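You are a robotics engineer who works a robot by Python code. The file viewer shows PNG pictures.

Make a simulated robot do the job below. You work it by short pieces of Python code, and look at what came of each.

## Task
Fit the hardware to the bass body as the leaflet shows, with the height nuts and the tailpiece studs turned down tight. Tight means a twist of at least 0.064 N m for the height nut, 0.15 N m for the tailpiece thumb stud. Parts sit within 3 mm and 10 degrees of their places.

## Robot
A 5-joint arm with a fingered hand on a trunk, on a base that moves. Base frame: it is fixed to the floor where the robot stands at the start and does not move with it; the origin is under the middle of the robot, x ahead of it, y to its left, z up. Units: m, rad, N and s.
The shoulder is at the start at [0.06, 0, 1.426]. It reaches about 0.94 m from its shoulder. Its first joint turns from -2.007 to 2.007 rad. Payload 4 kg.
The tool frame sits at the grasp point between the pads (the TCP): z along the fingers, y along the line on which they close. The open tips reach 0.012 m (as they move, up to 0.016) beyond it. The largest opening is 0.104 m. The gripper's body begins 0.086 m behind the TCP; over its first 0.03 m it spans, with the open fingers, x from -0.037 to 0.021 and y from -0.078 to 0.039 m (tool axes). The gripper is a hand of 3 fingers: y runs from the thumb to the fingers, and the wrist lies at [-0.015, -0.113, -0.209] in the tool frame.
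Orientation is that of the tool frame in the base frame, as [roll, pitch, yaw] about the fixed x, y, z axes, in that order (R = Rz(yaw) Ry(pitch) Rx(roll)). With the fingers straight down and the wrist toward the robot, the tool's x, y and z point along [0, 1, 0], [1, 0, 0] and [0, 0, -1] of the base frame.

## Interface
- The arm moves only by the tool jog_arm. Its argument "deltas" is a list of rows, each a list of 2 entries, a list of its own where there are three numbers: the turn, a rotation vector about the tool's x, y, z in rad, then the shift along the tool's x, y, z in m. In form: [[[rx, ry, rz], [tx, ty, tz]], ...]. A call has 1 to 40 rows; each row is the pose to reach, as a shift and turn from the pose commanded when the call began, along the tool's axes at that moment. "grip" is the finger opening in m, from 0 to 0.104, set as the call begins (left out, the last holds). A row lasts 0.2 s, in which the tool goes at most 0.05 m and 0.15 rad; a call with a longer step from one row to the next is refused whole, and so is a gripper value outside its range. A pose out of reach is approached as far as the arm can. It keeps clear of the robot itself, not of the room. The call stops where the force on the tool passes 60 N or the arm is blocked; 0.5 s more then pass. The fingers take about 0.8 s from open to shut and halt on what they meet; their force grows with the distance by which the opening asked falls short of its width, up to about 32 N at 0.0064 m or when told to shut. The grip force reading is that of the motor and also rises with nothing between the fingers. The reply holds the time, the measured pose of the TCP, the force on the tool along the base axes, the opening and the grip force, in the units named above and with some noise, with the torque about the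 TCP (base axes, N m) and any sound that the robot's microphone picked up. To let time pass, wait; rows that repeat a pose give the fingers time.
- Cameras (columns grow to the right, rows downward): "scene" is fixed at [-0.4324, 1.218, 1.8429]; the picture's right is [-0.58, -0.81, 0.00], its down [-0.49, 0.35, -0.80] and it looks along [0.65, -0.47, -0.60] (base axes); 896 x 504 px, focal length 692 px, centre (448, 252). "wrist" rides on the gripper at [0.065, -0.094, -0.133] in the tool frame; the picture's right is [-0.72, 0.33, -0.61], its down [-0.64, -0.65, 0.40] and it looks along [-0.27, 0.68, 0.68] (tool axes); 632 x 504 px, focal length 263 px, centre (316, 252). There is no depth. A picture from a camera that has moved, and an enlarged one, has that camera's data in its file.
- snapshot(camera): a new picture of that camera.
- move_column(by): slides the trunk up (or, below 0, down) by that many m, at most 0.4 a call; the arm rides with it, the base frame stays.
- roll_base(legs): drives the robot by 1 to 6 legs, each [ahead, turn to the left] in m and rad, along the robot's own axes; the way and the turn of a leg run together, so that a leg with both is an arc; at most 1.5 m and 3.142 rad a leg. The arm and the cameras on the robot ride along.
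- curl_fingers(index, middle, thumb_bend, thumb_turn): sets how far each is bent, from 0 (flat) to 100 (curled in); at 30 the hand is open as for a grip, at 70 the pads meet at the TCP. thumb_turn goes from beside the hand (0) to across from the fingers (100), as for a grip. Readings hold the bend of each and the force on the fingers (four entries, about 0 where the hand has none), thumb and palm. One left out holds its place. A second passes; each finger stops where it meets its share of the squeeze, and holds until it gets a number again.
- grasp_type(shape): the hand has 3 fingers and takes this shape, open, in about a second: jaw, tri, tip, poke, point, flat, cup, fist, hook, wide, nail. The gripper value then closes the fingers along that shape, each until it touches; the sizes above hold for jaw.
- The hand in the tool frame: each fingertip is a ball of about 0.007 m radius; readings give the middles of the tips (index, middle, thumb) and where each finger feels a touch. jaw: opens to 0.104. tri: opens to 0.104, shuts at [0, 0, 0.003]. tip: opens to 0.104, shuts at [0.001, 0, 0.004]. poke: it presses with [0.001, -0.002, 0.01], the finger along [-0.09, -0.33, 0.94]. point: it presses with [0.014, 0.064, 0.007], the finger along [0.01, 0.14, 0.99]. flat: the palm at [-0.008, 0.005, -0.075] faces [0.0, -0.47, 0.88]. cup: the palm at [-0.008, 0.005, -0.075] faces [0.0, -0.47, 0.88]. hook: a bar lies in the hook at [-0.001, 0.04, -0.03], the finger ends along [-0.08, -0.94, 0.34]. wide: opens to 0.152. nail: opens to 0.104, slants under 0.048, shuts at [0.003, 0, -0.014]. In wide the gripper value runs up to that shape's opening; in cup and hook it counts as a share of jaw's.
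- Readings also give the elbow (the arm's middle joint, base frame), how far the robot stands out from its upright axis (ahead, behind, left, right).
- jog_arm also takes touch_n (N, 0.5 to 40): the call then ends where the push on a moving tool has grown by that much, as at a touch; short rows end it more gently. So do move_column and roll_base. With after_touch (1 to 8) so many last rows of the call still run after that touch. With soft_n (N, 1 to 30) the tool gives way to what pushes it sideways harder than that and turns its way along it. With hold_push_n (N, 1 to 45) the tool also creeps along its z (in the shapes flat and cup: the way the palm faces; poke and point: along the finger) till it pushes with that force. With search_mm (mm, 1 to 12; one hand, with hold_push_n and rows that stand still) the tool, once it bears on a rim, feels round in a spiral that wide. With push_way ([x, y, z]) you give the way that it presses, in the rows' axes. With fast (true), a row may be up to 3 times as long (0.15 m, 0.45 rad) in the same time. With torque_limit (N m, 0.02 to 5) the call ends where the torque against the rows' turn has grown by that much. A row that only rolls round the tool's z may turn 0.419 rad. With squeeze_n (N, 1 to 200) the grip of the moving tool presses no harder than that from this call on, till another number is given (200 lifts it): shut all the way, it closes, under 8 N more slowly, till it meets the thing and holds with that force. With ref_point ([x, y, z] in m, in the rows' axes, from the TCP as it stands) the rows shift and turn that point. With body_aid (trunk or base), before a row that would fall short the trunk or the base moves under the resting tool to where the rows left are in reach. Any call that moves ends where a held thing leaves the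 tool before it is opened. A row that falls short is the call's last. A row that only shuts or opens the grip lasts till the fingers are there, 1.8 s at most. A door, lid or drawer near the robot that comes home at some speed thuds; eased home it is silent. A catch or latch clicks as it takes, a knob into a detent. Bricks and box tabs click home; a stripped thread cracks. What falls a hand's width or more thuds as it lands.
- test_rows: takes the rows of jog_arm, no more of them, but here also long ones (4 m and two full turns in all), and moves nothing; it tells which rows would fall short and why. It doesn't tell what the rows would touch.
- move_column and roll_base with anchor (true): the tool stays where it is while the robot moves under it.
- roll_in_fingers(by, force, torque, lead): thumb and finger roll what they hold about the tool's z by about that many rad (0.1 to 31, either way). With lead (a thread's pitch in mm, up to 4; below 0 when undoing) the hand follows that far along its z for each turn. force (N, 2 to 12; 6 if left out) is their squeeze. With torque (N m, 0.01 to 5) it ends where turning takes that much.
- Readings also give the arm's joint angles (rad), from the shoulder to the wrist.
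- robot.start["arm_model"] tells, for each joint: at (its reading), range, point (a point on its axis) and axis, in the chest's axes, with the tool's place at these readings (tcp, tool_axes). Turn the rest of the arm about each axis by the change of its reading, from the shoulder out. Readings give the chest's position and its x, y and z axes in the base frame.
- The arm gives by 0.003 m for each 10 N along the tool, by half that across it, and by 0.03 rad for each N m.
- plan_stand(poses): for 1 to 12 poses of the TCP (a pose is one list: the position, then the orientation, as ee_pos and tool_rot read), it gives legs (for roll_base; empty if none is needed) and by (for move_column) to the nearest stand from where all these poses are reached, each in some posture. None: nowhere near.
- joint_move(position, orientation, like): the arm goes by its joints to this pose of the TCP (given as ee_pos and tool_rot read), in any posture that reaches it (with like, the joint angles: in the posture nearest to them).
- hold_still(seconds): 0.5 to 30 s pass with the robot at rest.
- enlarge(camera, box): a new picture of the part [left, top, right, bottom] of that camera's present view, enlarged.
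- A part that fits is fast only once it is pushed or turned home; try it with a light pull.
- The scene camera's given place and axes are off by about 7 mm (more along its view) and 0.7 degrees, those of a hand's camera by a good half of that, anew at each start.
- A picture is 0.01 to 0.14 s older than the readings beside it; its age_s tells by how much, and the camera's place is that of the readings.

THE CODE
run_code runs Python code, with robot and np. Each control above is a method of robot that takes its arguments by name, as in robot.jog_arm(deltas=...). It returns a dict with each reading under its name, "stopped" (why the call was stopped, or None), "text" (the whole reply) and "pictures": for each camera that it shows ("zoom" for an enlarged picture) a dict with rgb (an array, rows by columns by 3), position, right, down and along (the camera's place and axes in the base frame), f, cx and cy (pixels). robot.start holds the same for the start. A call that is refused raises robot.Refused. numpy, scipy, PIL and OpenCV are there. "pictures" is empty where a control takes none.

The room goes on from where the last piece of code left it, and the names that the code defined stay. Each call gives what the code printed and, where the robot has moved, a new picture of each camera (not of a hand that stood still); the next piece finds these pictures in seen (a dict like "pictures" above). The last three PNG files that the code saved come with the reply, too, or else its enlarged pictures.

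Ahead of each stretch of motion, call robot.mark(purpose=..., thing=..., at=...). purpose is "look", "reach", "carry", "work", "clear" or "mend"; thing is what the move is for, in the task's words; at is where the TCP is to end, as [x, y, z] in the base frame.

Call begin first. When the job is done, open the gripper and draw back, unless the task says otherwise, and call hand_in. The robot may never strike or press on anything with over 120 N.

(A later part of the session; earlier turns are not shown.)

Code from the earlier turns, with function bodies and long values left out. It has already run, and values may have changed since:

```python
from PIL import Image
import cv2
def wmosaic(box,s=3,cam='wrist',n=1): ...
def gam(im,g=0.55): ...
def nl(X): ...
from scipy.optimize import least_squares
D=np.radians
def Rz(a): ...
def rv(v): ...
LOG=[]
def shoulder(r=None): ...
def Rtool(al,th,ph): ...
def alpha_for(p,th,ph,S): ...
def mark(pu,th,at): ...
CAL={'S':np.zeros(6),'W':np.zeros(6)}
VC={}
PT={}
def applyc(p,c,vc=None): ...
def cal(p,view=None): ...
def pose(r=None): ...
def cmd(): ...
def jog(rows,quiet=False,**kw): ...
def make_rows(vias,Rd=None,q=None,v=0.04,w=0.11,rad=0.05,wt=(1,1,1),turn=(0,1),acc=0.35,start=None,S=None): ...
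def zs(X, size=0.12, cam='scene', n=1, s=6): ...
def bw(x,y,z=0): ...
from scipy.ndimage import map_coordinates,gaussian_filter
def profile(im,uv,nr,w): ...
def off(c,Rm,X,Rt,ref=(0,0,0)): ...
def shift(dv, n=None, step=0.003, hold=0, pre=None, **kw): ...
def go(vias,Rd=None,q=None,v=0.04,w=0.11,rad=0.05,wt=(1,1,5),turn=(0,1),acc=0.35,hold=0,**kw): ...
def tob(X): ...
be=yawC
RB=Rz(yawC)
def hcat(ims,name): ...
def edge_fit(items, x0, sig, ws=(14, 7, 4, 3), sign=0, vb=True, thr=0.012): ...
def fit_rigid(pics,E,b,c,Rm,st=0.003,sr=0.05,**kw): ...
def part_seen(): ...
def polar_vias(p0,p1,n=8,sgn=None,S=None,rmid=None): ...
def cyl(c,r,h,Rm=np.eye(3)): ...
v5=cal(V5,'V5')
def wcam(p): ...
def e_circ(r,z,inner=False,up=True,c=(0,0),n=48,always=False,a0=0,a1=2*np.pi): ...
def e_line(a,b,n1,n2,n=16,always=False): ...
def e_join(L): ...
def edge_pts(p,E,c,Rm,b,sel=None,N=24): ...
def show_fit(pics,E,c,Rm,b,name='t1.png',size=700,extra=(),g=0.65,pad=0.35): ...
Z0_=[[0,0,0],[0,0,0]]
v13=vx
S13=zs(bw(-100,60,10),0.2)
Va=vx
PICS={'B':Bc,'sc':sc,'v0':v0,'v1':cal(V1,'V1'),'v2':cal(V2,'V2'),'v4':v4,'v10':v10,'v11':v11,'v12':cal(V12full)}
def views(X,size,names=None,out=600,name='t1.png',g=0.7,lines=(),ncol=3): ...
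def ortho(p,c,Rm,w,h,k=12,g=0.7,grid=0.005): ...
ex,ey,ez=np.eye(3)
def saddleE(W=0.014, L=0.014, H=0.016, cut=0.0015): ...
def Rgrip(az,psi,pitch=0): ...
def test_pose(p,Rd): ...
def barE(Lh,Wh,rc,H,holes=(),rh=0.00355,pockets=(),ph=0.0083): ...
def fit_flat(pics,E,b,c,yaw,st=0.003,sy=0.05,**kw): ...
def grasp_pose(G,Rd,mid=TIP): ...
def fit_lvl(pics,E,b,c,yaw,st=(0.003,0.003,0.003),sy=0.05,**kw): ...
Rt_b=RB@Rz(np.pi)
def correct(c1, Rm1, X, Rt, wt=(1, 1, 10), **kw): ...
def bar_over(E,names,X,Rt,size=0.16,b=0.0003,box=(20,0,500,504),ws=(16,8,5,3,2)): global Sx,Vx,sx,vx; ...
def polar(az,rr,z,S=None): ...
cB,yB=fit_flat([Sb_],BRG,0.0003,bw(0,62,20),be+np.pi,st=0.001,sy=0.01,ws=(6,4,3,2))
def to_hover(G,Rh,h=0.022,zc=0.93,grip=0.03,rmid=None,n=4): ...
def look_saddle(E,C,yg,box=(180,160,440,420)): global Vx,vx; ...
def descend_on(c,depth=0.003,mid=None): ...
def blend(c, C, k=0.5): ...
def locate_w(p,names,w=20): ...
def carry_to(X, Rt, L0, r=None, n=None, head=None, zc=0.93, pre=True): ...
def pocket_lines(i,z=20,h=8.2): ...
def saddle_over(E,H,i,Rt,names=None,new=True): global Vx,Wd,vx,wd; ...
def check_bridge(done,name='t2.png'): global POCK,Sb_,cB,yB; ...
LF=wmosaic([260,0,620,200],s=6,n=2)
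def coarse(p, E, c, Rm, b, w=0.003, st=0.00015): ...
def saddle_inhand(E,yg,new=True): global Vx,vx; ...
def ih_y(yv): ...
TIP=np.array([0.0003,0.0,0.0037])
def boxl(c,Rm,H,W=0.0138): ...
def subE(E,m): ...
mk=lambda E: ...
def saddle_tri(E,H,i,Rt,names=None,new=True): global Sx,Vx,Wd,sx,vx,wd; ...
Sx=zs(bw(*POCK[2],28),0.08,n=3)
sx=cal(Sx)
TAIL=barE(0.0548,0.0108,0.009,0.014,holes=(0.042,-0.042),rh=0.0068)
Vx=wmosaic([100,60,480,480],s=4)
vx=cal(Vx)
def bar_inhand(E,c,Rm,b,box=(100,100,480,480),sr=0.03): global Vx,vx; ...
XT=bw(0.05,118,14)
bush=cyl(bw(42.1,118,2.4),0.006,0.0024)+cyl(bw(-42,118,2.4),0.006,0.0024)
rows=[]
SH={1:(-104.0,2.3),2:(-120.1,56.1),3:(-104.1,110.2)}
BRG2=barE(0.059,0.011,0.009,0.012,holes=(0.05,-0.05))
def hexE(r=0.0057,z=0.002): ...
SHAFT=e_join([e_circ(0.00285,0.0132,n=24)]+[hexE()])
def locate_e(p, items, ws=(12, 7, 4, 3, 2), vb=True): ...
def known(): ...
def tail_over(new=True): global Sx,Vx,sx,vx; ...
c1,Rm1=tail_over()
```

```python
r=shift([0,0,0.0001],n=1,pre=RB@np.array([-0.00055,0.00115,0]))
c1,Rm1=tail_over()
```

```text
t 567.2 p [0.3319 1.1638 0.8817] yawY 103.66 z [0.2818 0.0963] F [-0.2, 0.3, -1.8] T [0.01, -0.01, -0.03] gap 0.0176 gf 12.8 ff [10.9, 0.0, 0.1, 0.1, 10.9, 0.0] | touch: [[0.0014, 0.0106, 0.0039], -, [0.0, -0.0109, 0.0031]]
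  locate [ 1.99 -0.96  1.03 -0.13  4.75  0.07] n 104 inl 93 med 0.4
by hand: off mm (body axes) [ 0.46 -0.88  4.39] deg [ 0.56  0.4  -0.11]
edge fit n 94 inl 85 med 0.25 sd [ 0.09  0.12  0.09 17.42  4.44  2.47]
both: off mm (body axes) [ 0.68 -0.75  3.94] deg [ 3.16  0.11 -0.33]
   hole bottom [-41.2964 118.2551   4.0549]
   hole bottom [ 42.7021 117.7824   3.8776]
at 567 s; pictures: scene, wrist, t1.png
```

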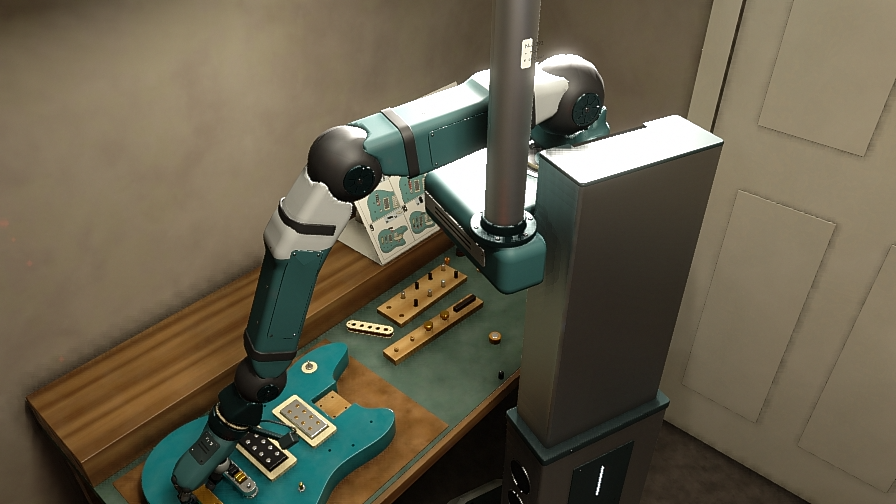

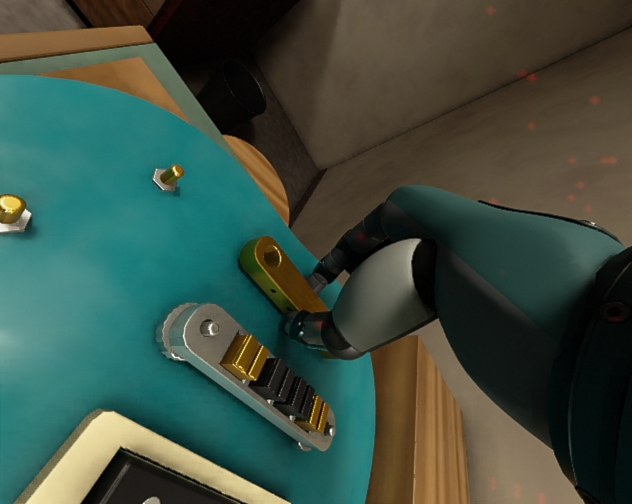

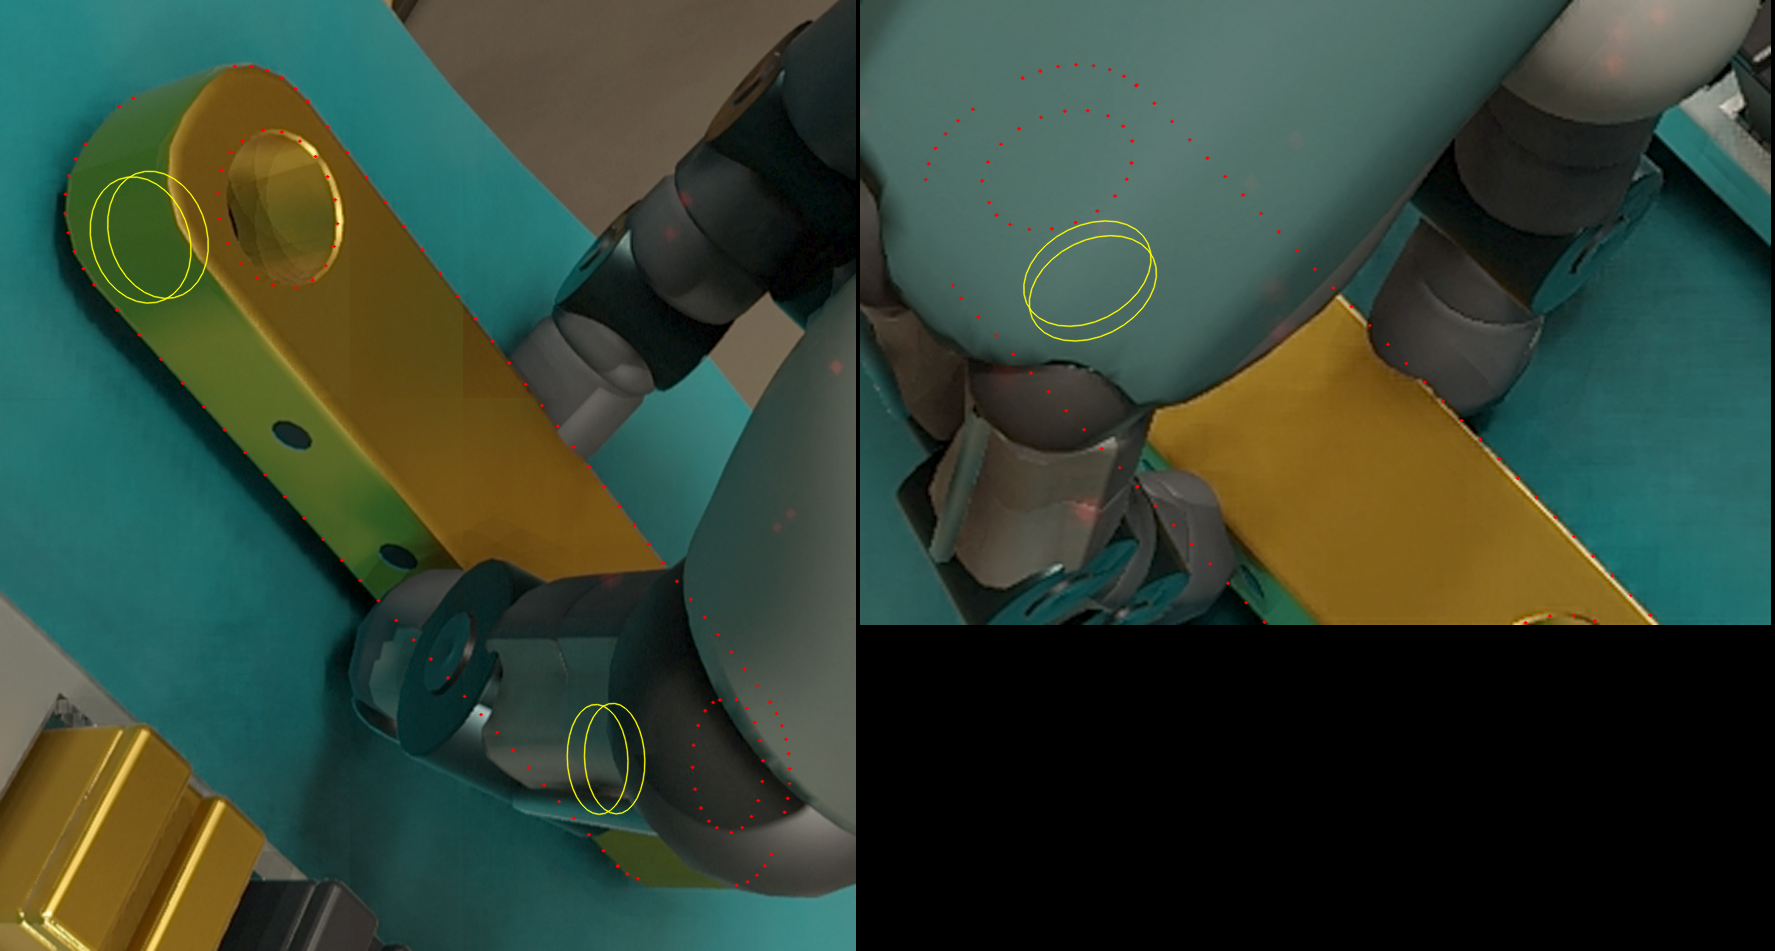

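```python
r=shift([0,0,-0.008],step=0.0015,pre=RB@np.array([-0.0004,0.0004,0]),touch_n=3.5)
c1,Rm1=tail_over()
```

```text
t 568.7 p [0.3309 1.1633 0.8779] yawY 103.66 z [0.2818 0.0963] F [0.1, 0.6, -0.9] T [0.01, 0.01, 0.02] gap 0.0176 gf 12.9 ff [10.7, 0.0, 0.1, 0.0, 11.2, 0.1] STOPPED: stopped in row 5: the force on the tool changed by as much as was asked; the commanded pose now lies on the row's line, as far along as the tool got | touch: [[0.0016, 0.0112, 0.0043], -, [-0.0001, -0.0112, 0.0039]] / stopped in row 5: the force on the tool changed by as much as was asked; the commanded pose now lies on the row's line, as far along as the tool got
  locate [ 0.47 -0.02  0.12 -0.01 -2.09 -0.19] n 108 inl 95 med 0.38
by hand: off mm (body axes) [0.36 0.13 0.14] deg [ 0.48  0.06 -0.18]
edge fit n 87 inl 77 med 0.29 sd [ 0.1   0.09  0.1  11.41  4.13  2.38]
both: off mm (body axes) [0.45 0.19 0.34] deg [-0.21 -0.12  0.04]
   hole bottom [-41.471  118.1088   0.2549]
   hole bottom [ 42.5288 118.1623   0.4234]
at 569 s; pictures: scene, wrist, t1.png
```

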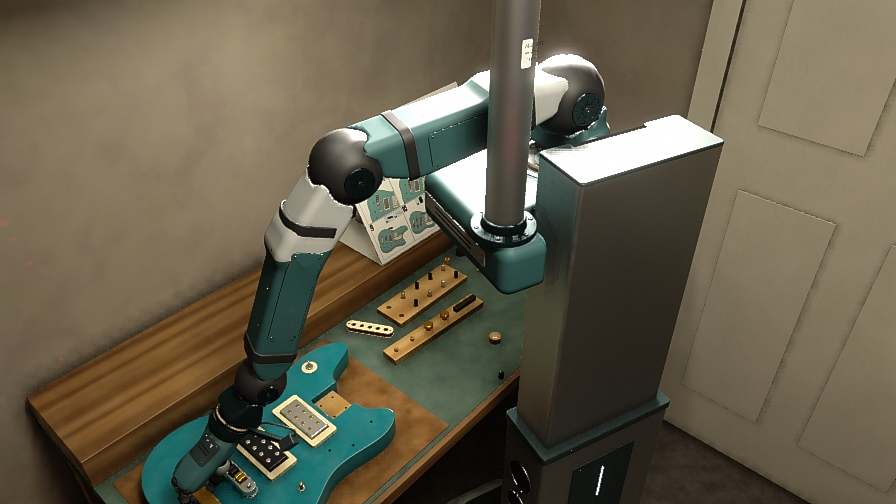

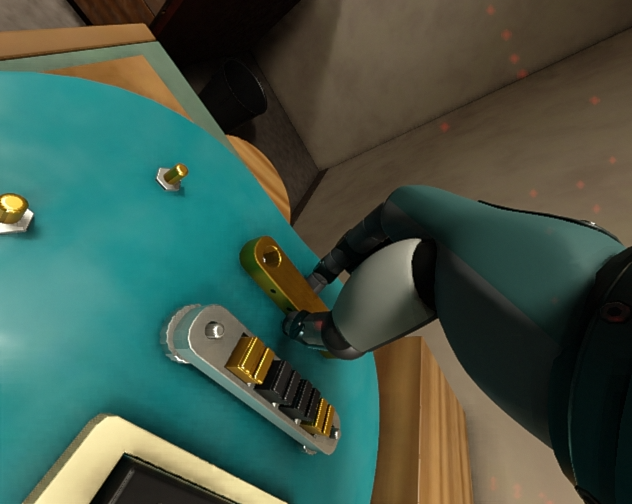

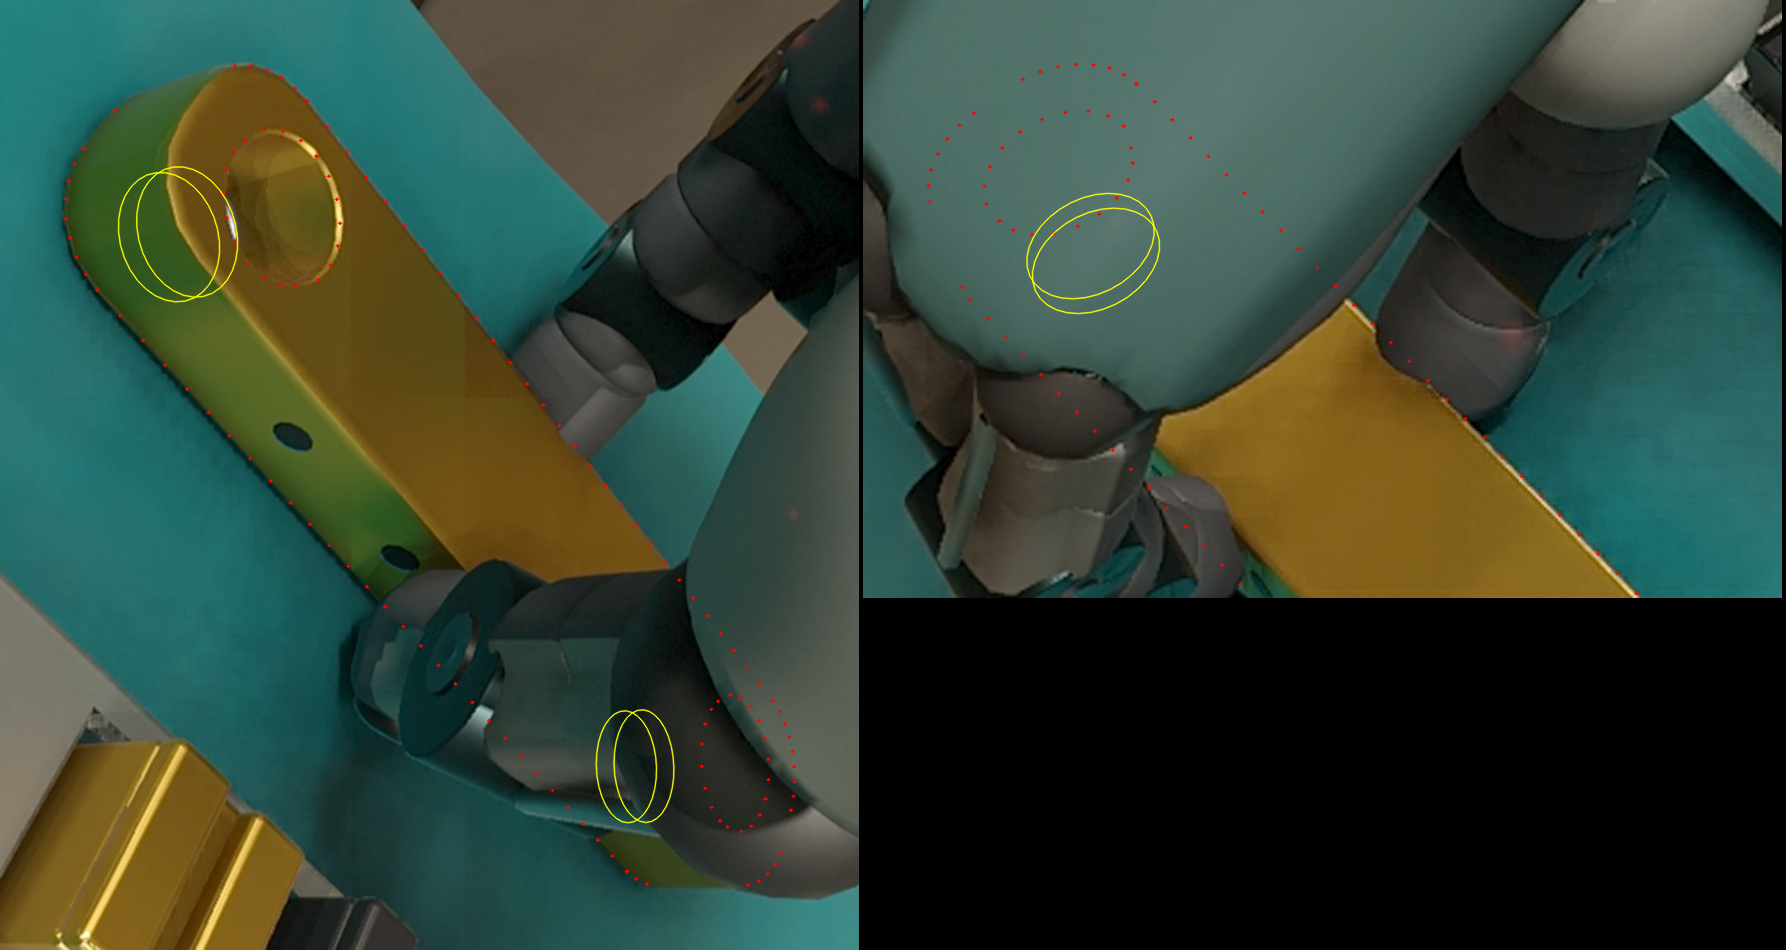

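```python
mark('clear','tailpiece',bw(0,118,70))
r=jog([Z0_]*1,grip=0.032,squeeze_n=200)
S=shoulder();print(nl(S))
for X in (PT['st1'],PT['st2'],bw(42,118,23),bw(-42,118,23)):
    Rd=Rtool(alpha_for(X,0,0,S),0,0);print(nl(X),np.linalg.norm((X-S)[:2]).round(3),np.degrees(np.arctan2(Rd[1,1],Rd[0,1])-be).round(1),test_pose(X,Rd)[:200].split('\n')[0],'|',test_pose(X+[0,0,0.08],Rd).split('\n')[0])
views(PT['st1']-[0,0,0.008],0.022,names=['B','v4','v11','v14','v12'],out=380,ncol=5,lines=cyl(PT['st1'],0.01,0.009)+cyl(PT['st1']-[0,0,0.009],0.0035,0.0087))
```

```text
t 570.0 p [0.3321 1.1626 0.8776] yawY 103.66 z [0.2818 0.0963] F [-0.1, -0.3, 0.6] T [-0.03, -0.03, -0.01] gap 0.0330 gf 0.2 ff [0.0, 0.0, 0.1, 0.0, 0.5, 0.2] | mean force: [-0.26, 0.02, 0.01] / touch: [-, -, [0.0031, -0.0281, 0.012]]
[0.3736 0.459 ]
[0.6223 0.4965] 0.251 5.2 would fall short: row 1 (row 1: the arm can't take that pose from this posture; short by 0.518 m and 1.431 rad; another posture of the arm reaches the last pose; with body_aid the robot looks for a pl | would fall short: row 1 (row 1: the arm can't take that pose from this posture; short by 0.519 m and 1.431 rad; another posture of the arm reaches the last pose; with body_aid the robot looks for a place from which the rows are in reach)
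[0.6191 0.4485] 0.246 -5.9 would fall short: row 1 (row 1: the arm can't take that pose from this posture; short by 0.577 m and 1.623 rad; another posture of the arm reaches the last pose; with body_aid the robot looks for a pl | would fall short: row 1 (row 1: the arm can't take that pose from this posture; short by 0.579 m and 1.623 rad; another posture of the arm reaches the last pose; with body_aid the robot looks for a place from which the rows are in reach)
[0.6451 1.0481] 0.649 63.9 every row is in reach | every row is in reach
[0.5611 1.0482] 0.618 71.0 every row is in reach | every row is in reach
['B', 'v4', 'v12', 'v14']
at 570 s; pictures: scene, wrist, t1.png
```

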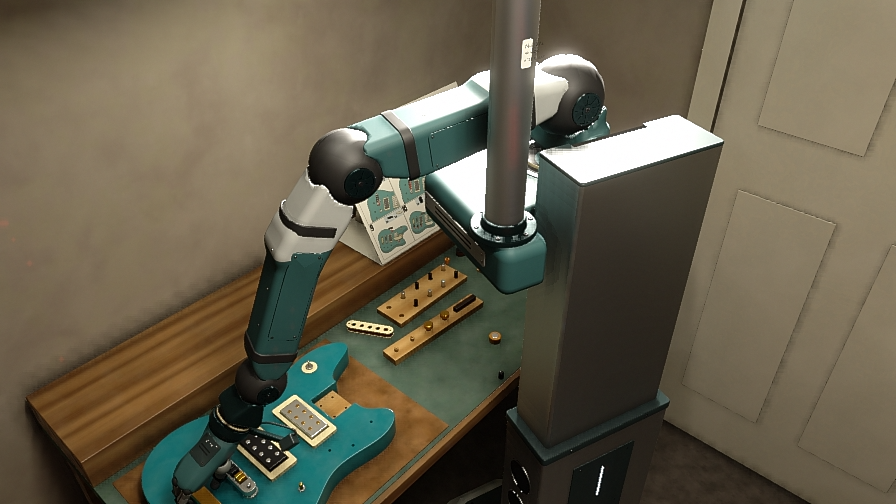

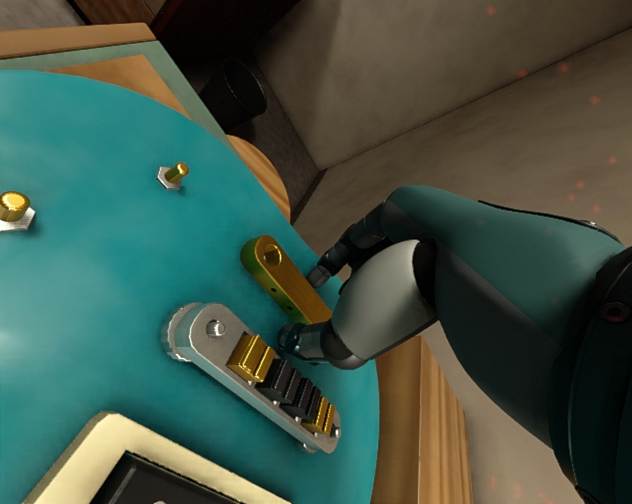

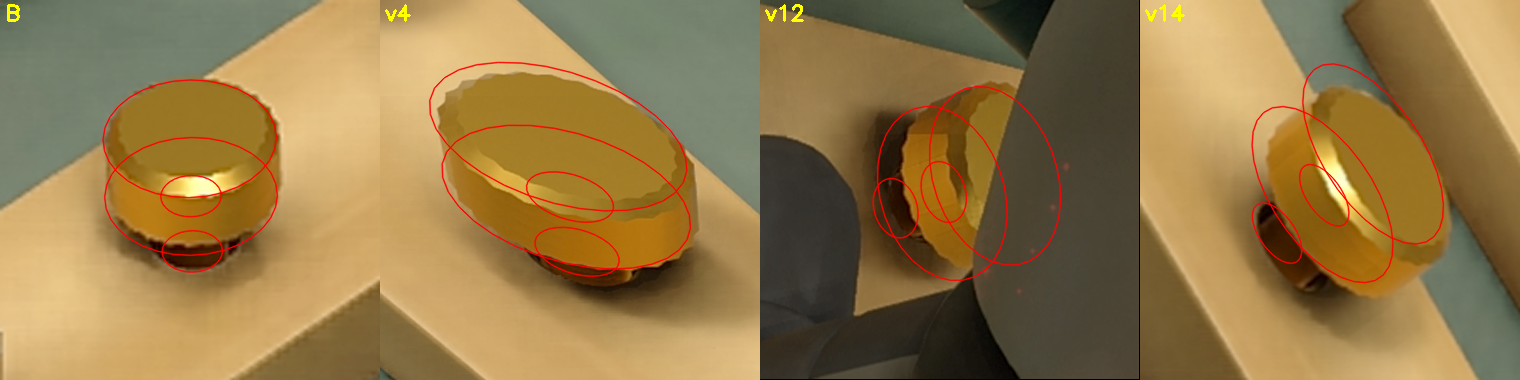

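```python
X=PT['st1'];p0,Rc=cmd();up=p0+[0,0,0.06];tg=X+[0,0,0.0]
V=[up]+list(polar_vias(up,tg+[0,0,0.08],6))+[tg]
rows=make_rows(V,q=[0,0],rad=0.03);print(len(rows),robot.test_rows(deltas=rows)['text'])
hcat([cv2.resize(gam(LF['rgb'][150:650,1700:2160],0.7),None,fx=2,fy=2),cv2.resize(gam(LF['rgb'][150:750,1200:1750],0.7),None,fx=1.7,fy=1.7)],'t1.png')
```

```text
20 every row is in reach
fingertips at the last pose, as now bent (base frame): [[0.506, 0.639, 0.848], [0.485, 0.622, 0.901], [0.461, 0.624, 0.849]]
at 570 s; pictures: scene, wrist, t1.png
```

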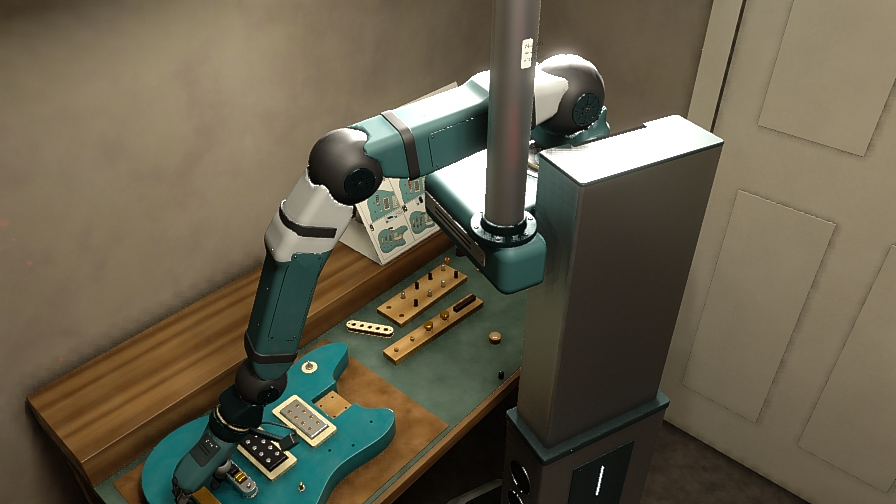

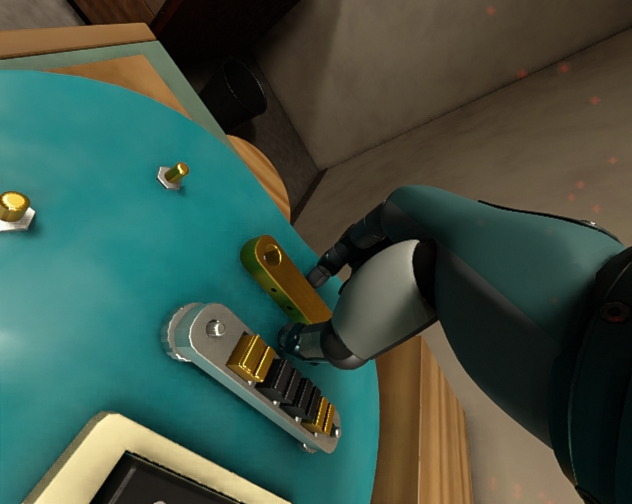

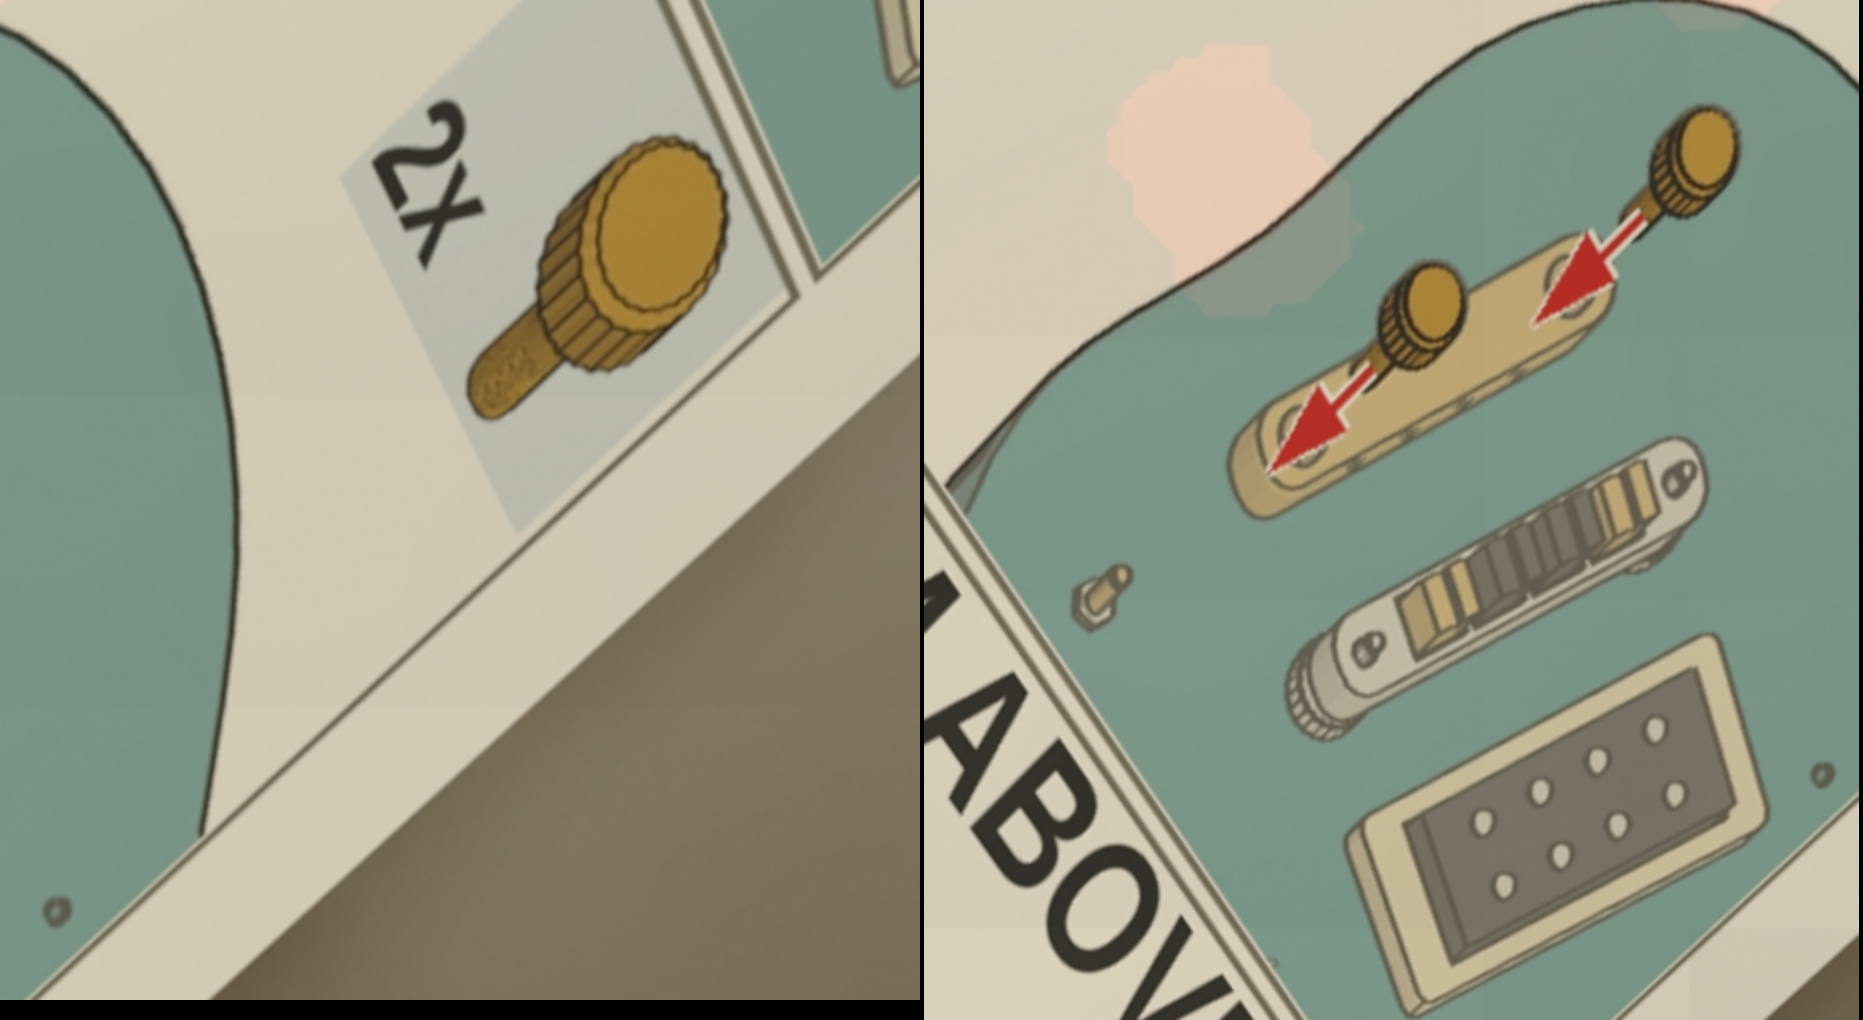

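```python
mark('reach','tailpiece thumb stud',PT['st1'])
S=shoulder();Rd=Rtool(alpha_for(X,0,0,S),0,0);tg=X-[0,0,0.004]-Rd@TIP+[0,0,0.028]
V=[up]+list(polar_vias(up,tg+[0,0,0.05],6))+[tg]
r=go(V,q=[0,0],rad=0.03,turn=(0.08,0.7));print(r['fingertips'])
def studE(R=0.0100,top=0.0012,H=0.0085):
    return e_join([e_circ(R,-top,n=48),e_circ(R,-H,up=False,n=48)])
STUD=studE()
Vx=wmosaic([160,140,440,440],s=5,n=2);vx=cal(Vx);VC['now']=np.zeros(6)
c=coarse(vx,STUD,X,np.eye(3),0.0002,w=0.004,st=0.0002)
fn=lambda x:(studE(0.01+x[2],0.0012,0.0085+x[3]),c+[x[0],x[1],0],np.eye(3),0.0002)
x=edge_fit([(vx,fn)],np.zeros(4),np.array([0.002,0.002,0.0005,0.001]),ws=(10,6,4,3));print(x*1000,c+[x[0],x[1],0]-X)
show_fit([vx],*fn(x),size=900,pad=0.7)
```

```text
t 574.5 p [0.4848 0.6313 0.8791] yawY 19.03 z [-0.0001  0.0052] F [-0.1, 0.4, 0.7] T [0.03, -0.01, 0.03] gap 0.0319 gf 0.1 ff [0.0, 0.0, 0.0, 0.0, 0.0, 0.0] | 
[[-0.0007, 0.0228, 0.0038], [-0.0092, -0.0034, -0.048], [0.0, -0.0243, 0.0024]]
edge fit n 40 inl 35 med 0.4 sd [0.18 0.07 0.13 0.51]
[ 0.4915 -0.228   0.1611  0.5265] [ 0.0003 -0.001   0.    ]
at 574 s; pictures: scene, wrist, t1.png
```

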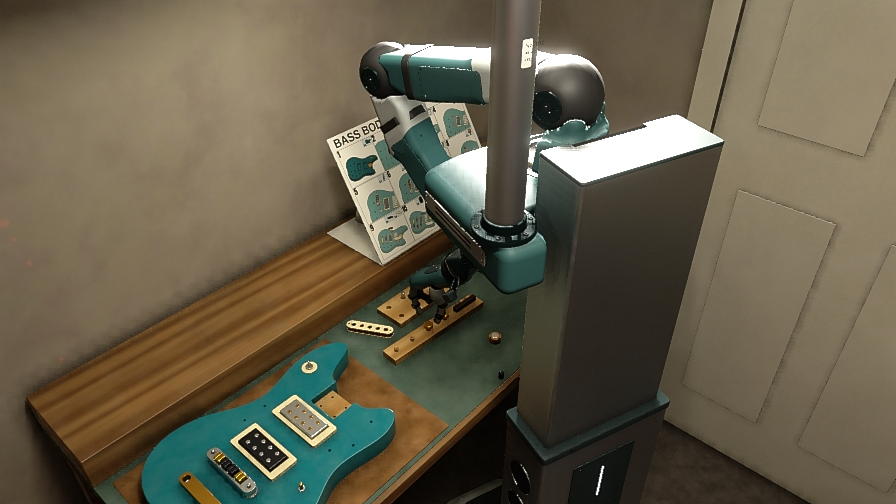

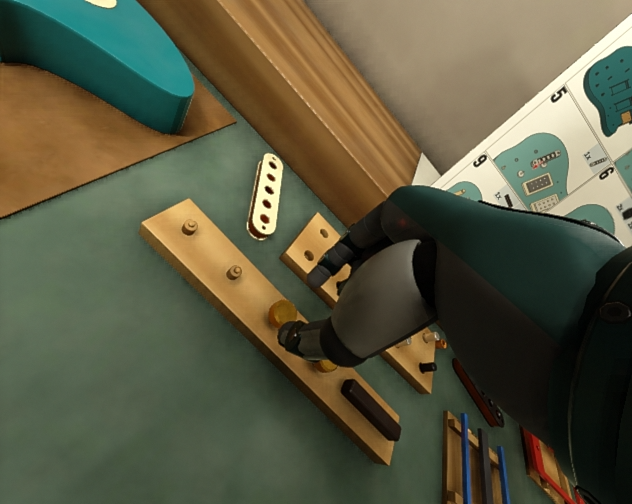

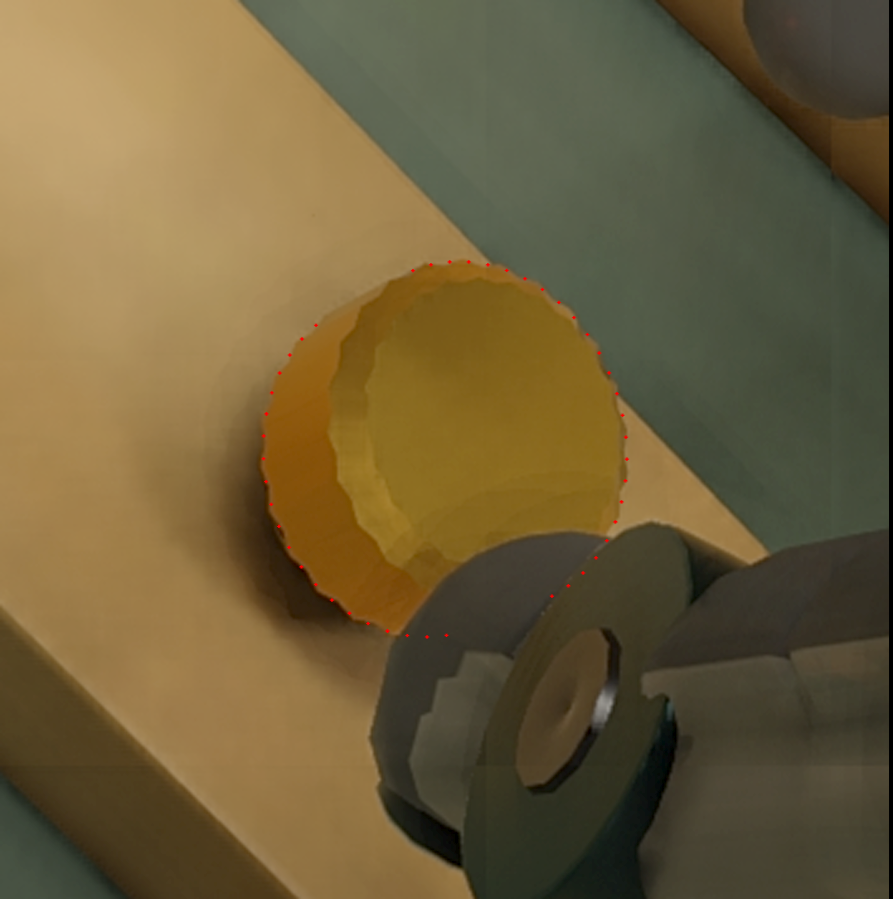

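```python
import inspect
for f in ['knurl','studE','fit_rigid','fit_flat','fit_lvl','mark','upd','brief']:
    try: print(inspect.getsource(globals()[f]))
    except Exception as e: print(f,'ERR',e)
a=robot.snapshot(camera='scene')['pictures']['scene']['rgb'];b=robot.snapshot(camera='wrist')['pictures']['wrist']['rgb']
hcat([gam(a,0.7),gam(b,0.7)],'t1.png')
print(type(LF), pose(), cmd())
Image.fromarray(LF['rgb'] if isinstance(LF,dict) else LF).save('t2.png')
show_fit([vx],STUD,c+[x[0],x[1],0],np.eye(3),0.0004,name='t3.png')
```

```text
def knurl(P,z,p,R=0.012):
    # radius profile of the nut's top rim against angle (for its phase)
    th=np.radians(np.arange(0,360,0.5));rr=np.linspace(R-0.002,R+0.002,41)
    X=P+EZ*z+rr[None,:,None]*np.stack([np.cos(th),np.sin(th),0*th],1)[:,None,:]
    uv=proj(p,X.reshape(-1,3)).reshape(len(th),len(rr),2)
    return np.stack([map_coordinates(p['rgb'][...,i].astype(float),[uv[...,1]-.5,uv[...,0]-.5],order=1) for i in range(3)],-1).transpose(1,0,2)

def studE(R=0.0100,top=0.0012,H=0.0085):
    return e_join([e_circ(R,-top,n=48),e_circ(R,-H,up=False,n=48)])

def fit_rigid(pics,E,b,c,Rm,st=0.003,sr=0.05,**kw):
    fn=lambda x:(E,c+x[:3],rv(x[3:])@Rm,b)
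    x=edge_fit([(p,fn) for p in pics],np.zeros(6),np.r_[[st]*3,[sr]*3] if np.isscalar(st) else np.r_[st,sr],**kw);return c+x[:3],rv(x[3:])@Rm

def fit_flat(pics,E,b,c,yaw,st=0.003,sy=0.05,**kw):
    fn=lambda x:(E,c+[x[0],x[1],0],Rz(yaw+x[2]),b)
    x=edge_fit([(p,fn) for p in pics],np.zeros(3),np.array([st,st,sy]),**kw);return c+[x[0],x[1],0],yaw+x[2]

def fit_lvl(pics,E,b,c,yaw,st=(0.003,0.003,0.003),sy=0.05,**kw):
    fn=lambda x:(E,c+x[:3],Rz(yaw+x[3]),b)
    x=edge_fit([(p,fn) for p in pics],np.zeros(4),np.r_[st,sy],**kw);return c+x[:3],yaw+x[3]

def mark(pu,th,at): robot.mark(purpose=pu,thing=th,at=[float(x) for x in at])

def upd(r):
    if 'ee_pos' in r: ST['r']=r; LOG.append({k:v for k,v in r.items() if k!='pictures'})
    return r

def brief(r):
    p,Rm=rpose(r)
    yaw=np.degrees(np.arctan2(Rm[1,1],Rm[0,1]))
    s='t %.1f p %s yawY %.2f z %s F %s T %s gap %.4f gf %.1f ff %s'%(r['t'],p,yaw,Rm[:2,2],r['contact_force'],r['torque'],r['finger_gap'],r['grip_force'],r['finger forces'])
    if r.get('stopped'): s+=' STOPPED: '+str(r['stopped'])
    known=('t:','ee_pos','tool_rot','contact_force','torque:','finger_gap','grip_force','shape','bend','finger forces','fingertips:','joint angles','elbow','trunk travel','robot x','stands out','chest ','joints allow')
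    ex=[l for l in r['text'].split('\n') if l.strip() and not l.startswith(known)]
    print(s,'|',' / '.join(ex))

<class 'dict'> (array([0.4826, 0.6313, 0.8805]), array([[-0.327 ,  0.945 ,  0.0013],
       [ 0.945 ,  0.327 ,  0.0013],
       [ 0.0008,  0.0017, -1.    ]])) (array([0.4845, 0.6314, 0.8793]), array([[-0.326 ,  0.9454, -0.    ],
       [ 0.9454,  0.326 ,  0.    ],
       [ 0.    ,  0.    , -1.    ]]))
at 574 s; pictures: t1.png, t3.png
```

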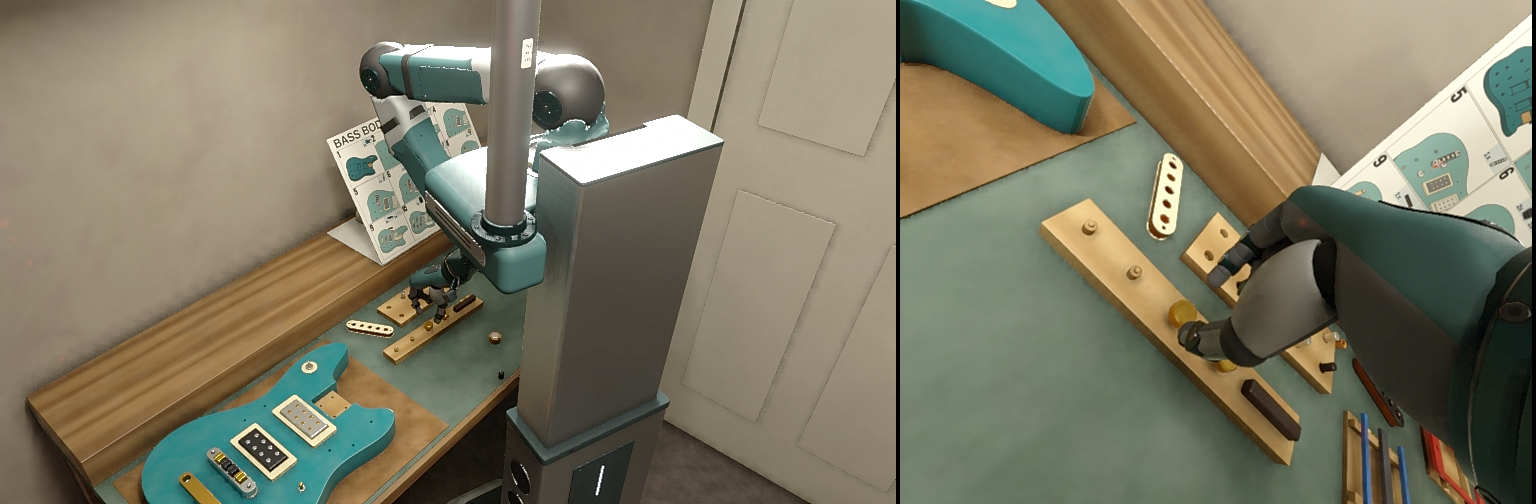

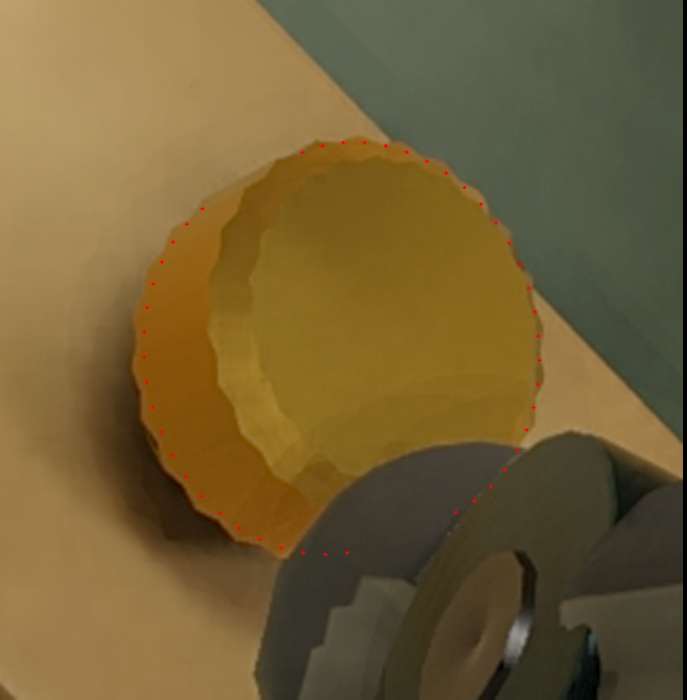

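```python
cs=c+[x[0],x[1],0]
mark('reach','tailpiece thumb stud',cs)
descend_on(cs,depth=0.004)
r=jog([Z0_]*4,grip=0,squeeze_n=8)
print(r['fingertips'],r.get('touches'),[l for l in r['text'].split('\n') if 'touch' in l])
print(pose()[0],cmd()[0])
```

```text
descend [  2.21  -0.84 -29.25]
t 575.9 p [0.4867 0.6302 0.8519] yawY 18.92 z [ 0.0031 -0.0011] F [-0.8, 0.2, 0.9] T [0.02, 0.03, 0.0] gap 0.0319 gf 0.2 ff [0.1, 0.1, 0.1, 0.0, 0.1, 0.1] | 
t 578.0 p [0.4868 0.6301 0.852 ] yawY 18.92 z [ 0.0031 -0.0011] F [0.4, 0.1, 0.2] T [0.0, -0.03, 0.01] gap 0.0135 gf 7.9 ff [7.8, 0.0, 0.0, 0.0, 7.6, 0.0] | mean force: [-0.01, -0.04, -0.05] / touch: [[0.0007, 0.0074, 0.0043], -, [0.001, -0.011, 0.0024]]
[[0.0, 0.0131, 0.0045], [-0.0089, -0.0023, -0.0574], [0.0005, -0.0165, 0.0025]] None ['touch: [[0.0007, 0.0074, 0.0043], -, [0.001, -0.011, 0.0024]]']
[0.4857 0.6291 0.8509] [0.4867 0.6306 0.85  ]
at 578 s; pictures: scene, wrist
```

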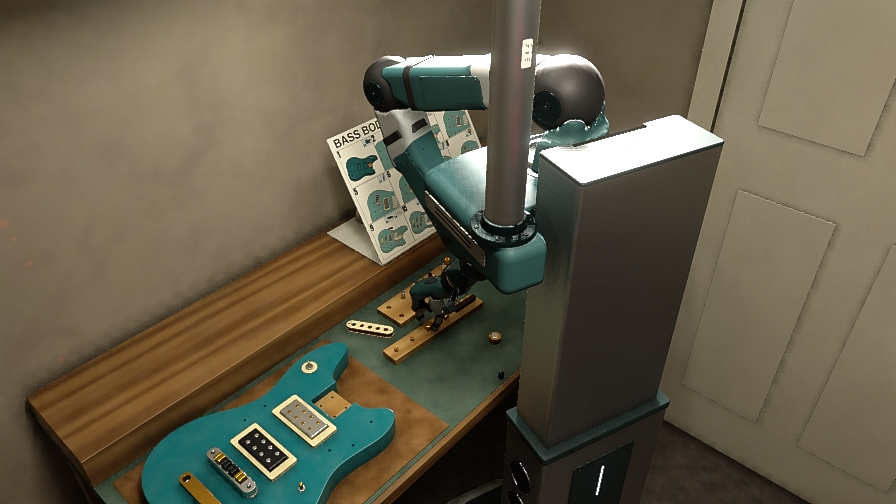

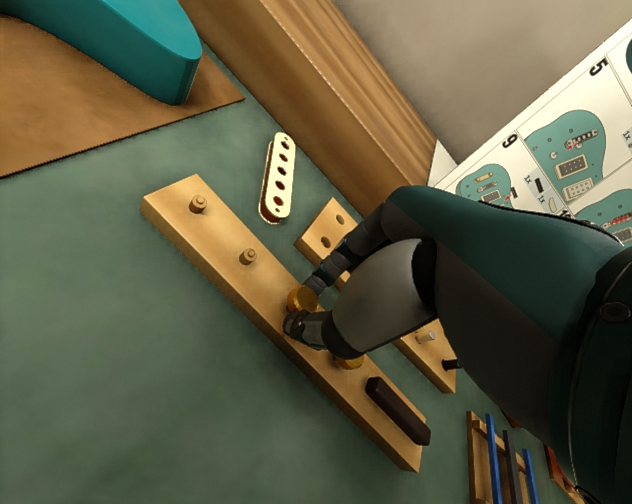

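```python
Vx=wmosaic([240,240,380,380],s=6);vx=cal(Vx)
Sx=zs(cs,0.08,n=2);sx=cal(Sx)
hcat([gam(Vx['rgb'],0.6),cv2.resize(gam(Sx['rgb'],0.6),None,fx=2,fy=2,interpolation=cv2.INTER_CUBIC)],'t1.png')
for L in LOG:
    if L.get('grip_force',0)>3 and L.get('shape') in('tip',) : 
        pass
seen_=set()
for L in LOG:
    if L.get('grip_force',0)>3:
        k=(round(L['finger_gap'],3),L.get('shape'))
        if k not in seen_:
            seen_.add(k);print(round(L['t']),k,L['grip_force'],[l for l in L['text'].split('\n') if 'touch' in l])
```

```text
11 (0.086, 'jaw') 14.8 ['touch: [[0.0063, 0.0437, 0.0035], [-0.0112, 0.0439, 0.0038], [-0.0003, -0.0458, -0.001]]']
17 (0.085, 'jaw') 14.8 ['touch: [[0.0065, 0.044, 0.0027], [-0.0111, 0.0429, 0.0033], [-0.0002, -0.0456, -0.0003]]']
21 (0.084, 'jaw') 15.2 ['touch: [[0.0065, 0.0431, 0.0027], [-0.0106, 0.0431, 0.0039], [-0.0008, -0.0469, 0.0005]]']
38 (0.091, 'jaw') 8.3 ['touch: [-, [-0.0103, 0.0437, 0.0045], [-0.0002, -0.0466, -0.0046]]']
38 (0.09, 'jaw') 15.1 ['touch: [[0.0061, 0.0443, 0.0019], [-0.0113, 0.044, 0.0044], [0.0002, -0.0459, -0.0036]]']
44 (0.088, 'jaw') 14.5 ['touch: [[0.0066, 0.0444, 0.0027], [-0.0104, 0.044, 0.004], [0.0001, -0.0462, -0.0039]]']
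52 (0.089, 'jaw') 15.3 ['touch: [[0.004, 0.0439, 0.0045], [-0.0105, 0.043, 0.0035], [0.0002, -0.0466, -0.0039]]']
54 (0.087, 'jaw') 14.3 ['touch: [[0.0057, 0.0424, 0.0048], [-0.0113, 0.0436, 0.0046], [-0.0002, -0.047, -0.0053]]']
70 (0.114, 'wide') 10.1 ['touch: [[0.0068, 0.0584, -0.0055], [-0.0105, 0.058, 0.0022], [-0.0003, -0.0602, -0.0054]]']
73 (0.112, 'wide') 10.0 ['touch: [[0.0062, 0.0573, -0.0006], [-0.011, 0.0584, 0.0008], [0.0005, -0.0602, -0.002]]']
77 (0.113, 'wide') 9.8 ['touch: [[0.0058, 0.0595, 0.0003], [-0.0107, 0.0586, 0.0019], [-0.0003, -0.0588, -0.0012]]']
115 (0.117, 'wide') 10.1 ['touch: [[0.0058, 0.0592, -0.0031], [-0.0104, 0.0588, 0.0009], [0.0, -0.0584, -0.0035]]']
117 (0.118, 'wide') 10.0 ['touch: [[0.0068, 0.059, -0.0022], [-0.0104, 0.0587, 0.0015], [0.0, -0.0591, -0.0033]]']
125 (0.116, 'wide') 10.2 ['touch: [[0.0065, 0.0585, -0.0016], [-0.0107, 0.0582, 0.0012], [0.0, -0.0602, -0.0026]]']
144 (0.02, 'tip') 8.3 ['touch: [[0.001, 0.0112, 0.0044], -, [0.0002, -0.0133, 0.0031]]']
290 (0.018, 'tip') 12.6 ['touch: [[-0.0006, 0.0099, 0.0086], -, [-0.0007, -0.0127, 0.01]]']
299 (0.017, 'nail') 7.8 ['touch: [[0.0026, 0.0101, -0.0129], -, [0.0018, -0.013, -0.0138]]']
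314 (0.016, 'nail') 10.9 ['touch: [[0.0006, 0.011, -0.0093], -, [0.0006, -0.0136, -0.01]]']
323 (0.018, 'nail') 7.2 ['touch: [[0.003, 0.011, -0.0134], -, [0.0031, -0.0125, -0.0154]]']
427 (0.015, 'tip') 11.8 ['touch: [[0.0006, 0.0101, 0.0081], -, [0.0003, -0.0149, 0.003]]']
428 (0.014, 'tip') 11.8 ['touch: [[0.0009, 0.0076, 0.0037], -, [0.0003, -0.0151, 0.0029]]']
456 (0.011, 'tip') 7.8 ['touch: [[0.0011, 0.0055, 0.0041], -, [0.0, -0.0076, 0.002]]']
464 (0.009, 'tip') 7.8 ['touch: [[0.0007, 0.0056, 0.0032], -, [0.0007, -0.0077, 0.0027]]']
479 (0.01, 'tip') 8.0 ['touch: [[0.0011, 0.0075, 0.0042], -, [-0.0002, -0.0073, 0.0035]]']
529 (0.012, 'tip') 8.1 ['touch: [[0.0005, 0.0089, 0.003], -, [0.0007, -0.0058, 0.0025]]']
543 (0.013, 'tip') 7.8 ['touch: [[0.0008, 0.0096, 0.0042], -, [0.0003, -0.0068, 0.0026]]']
at 578 s; pictures: t1.png
```

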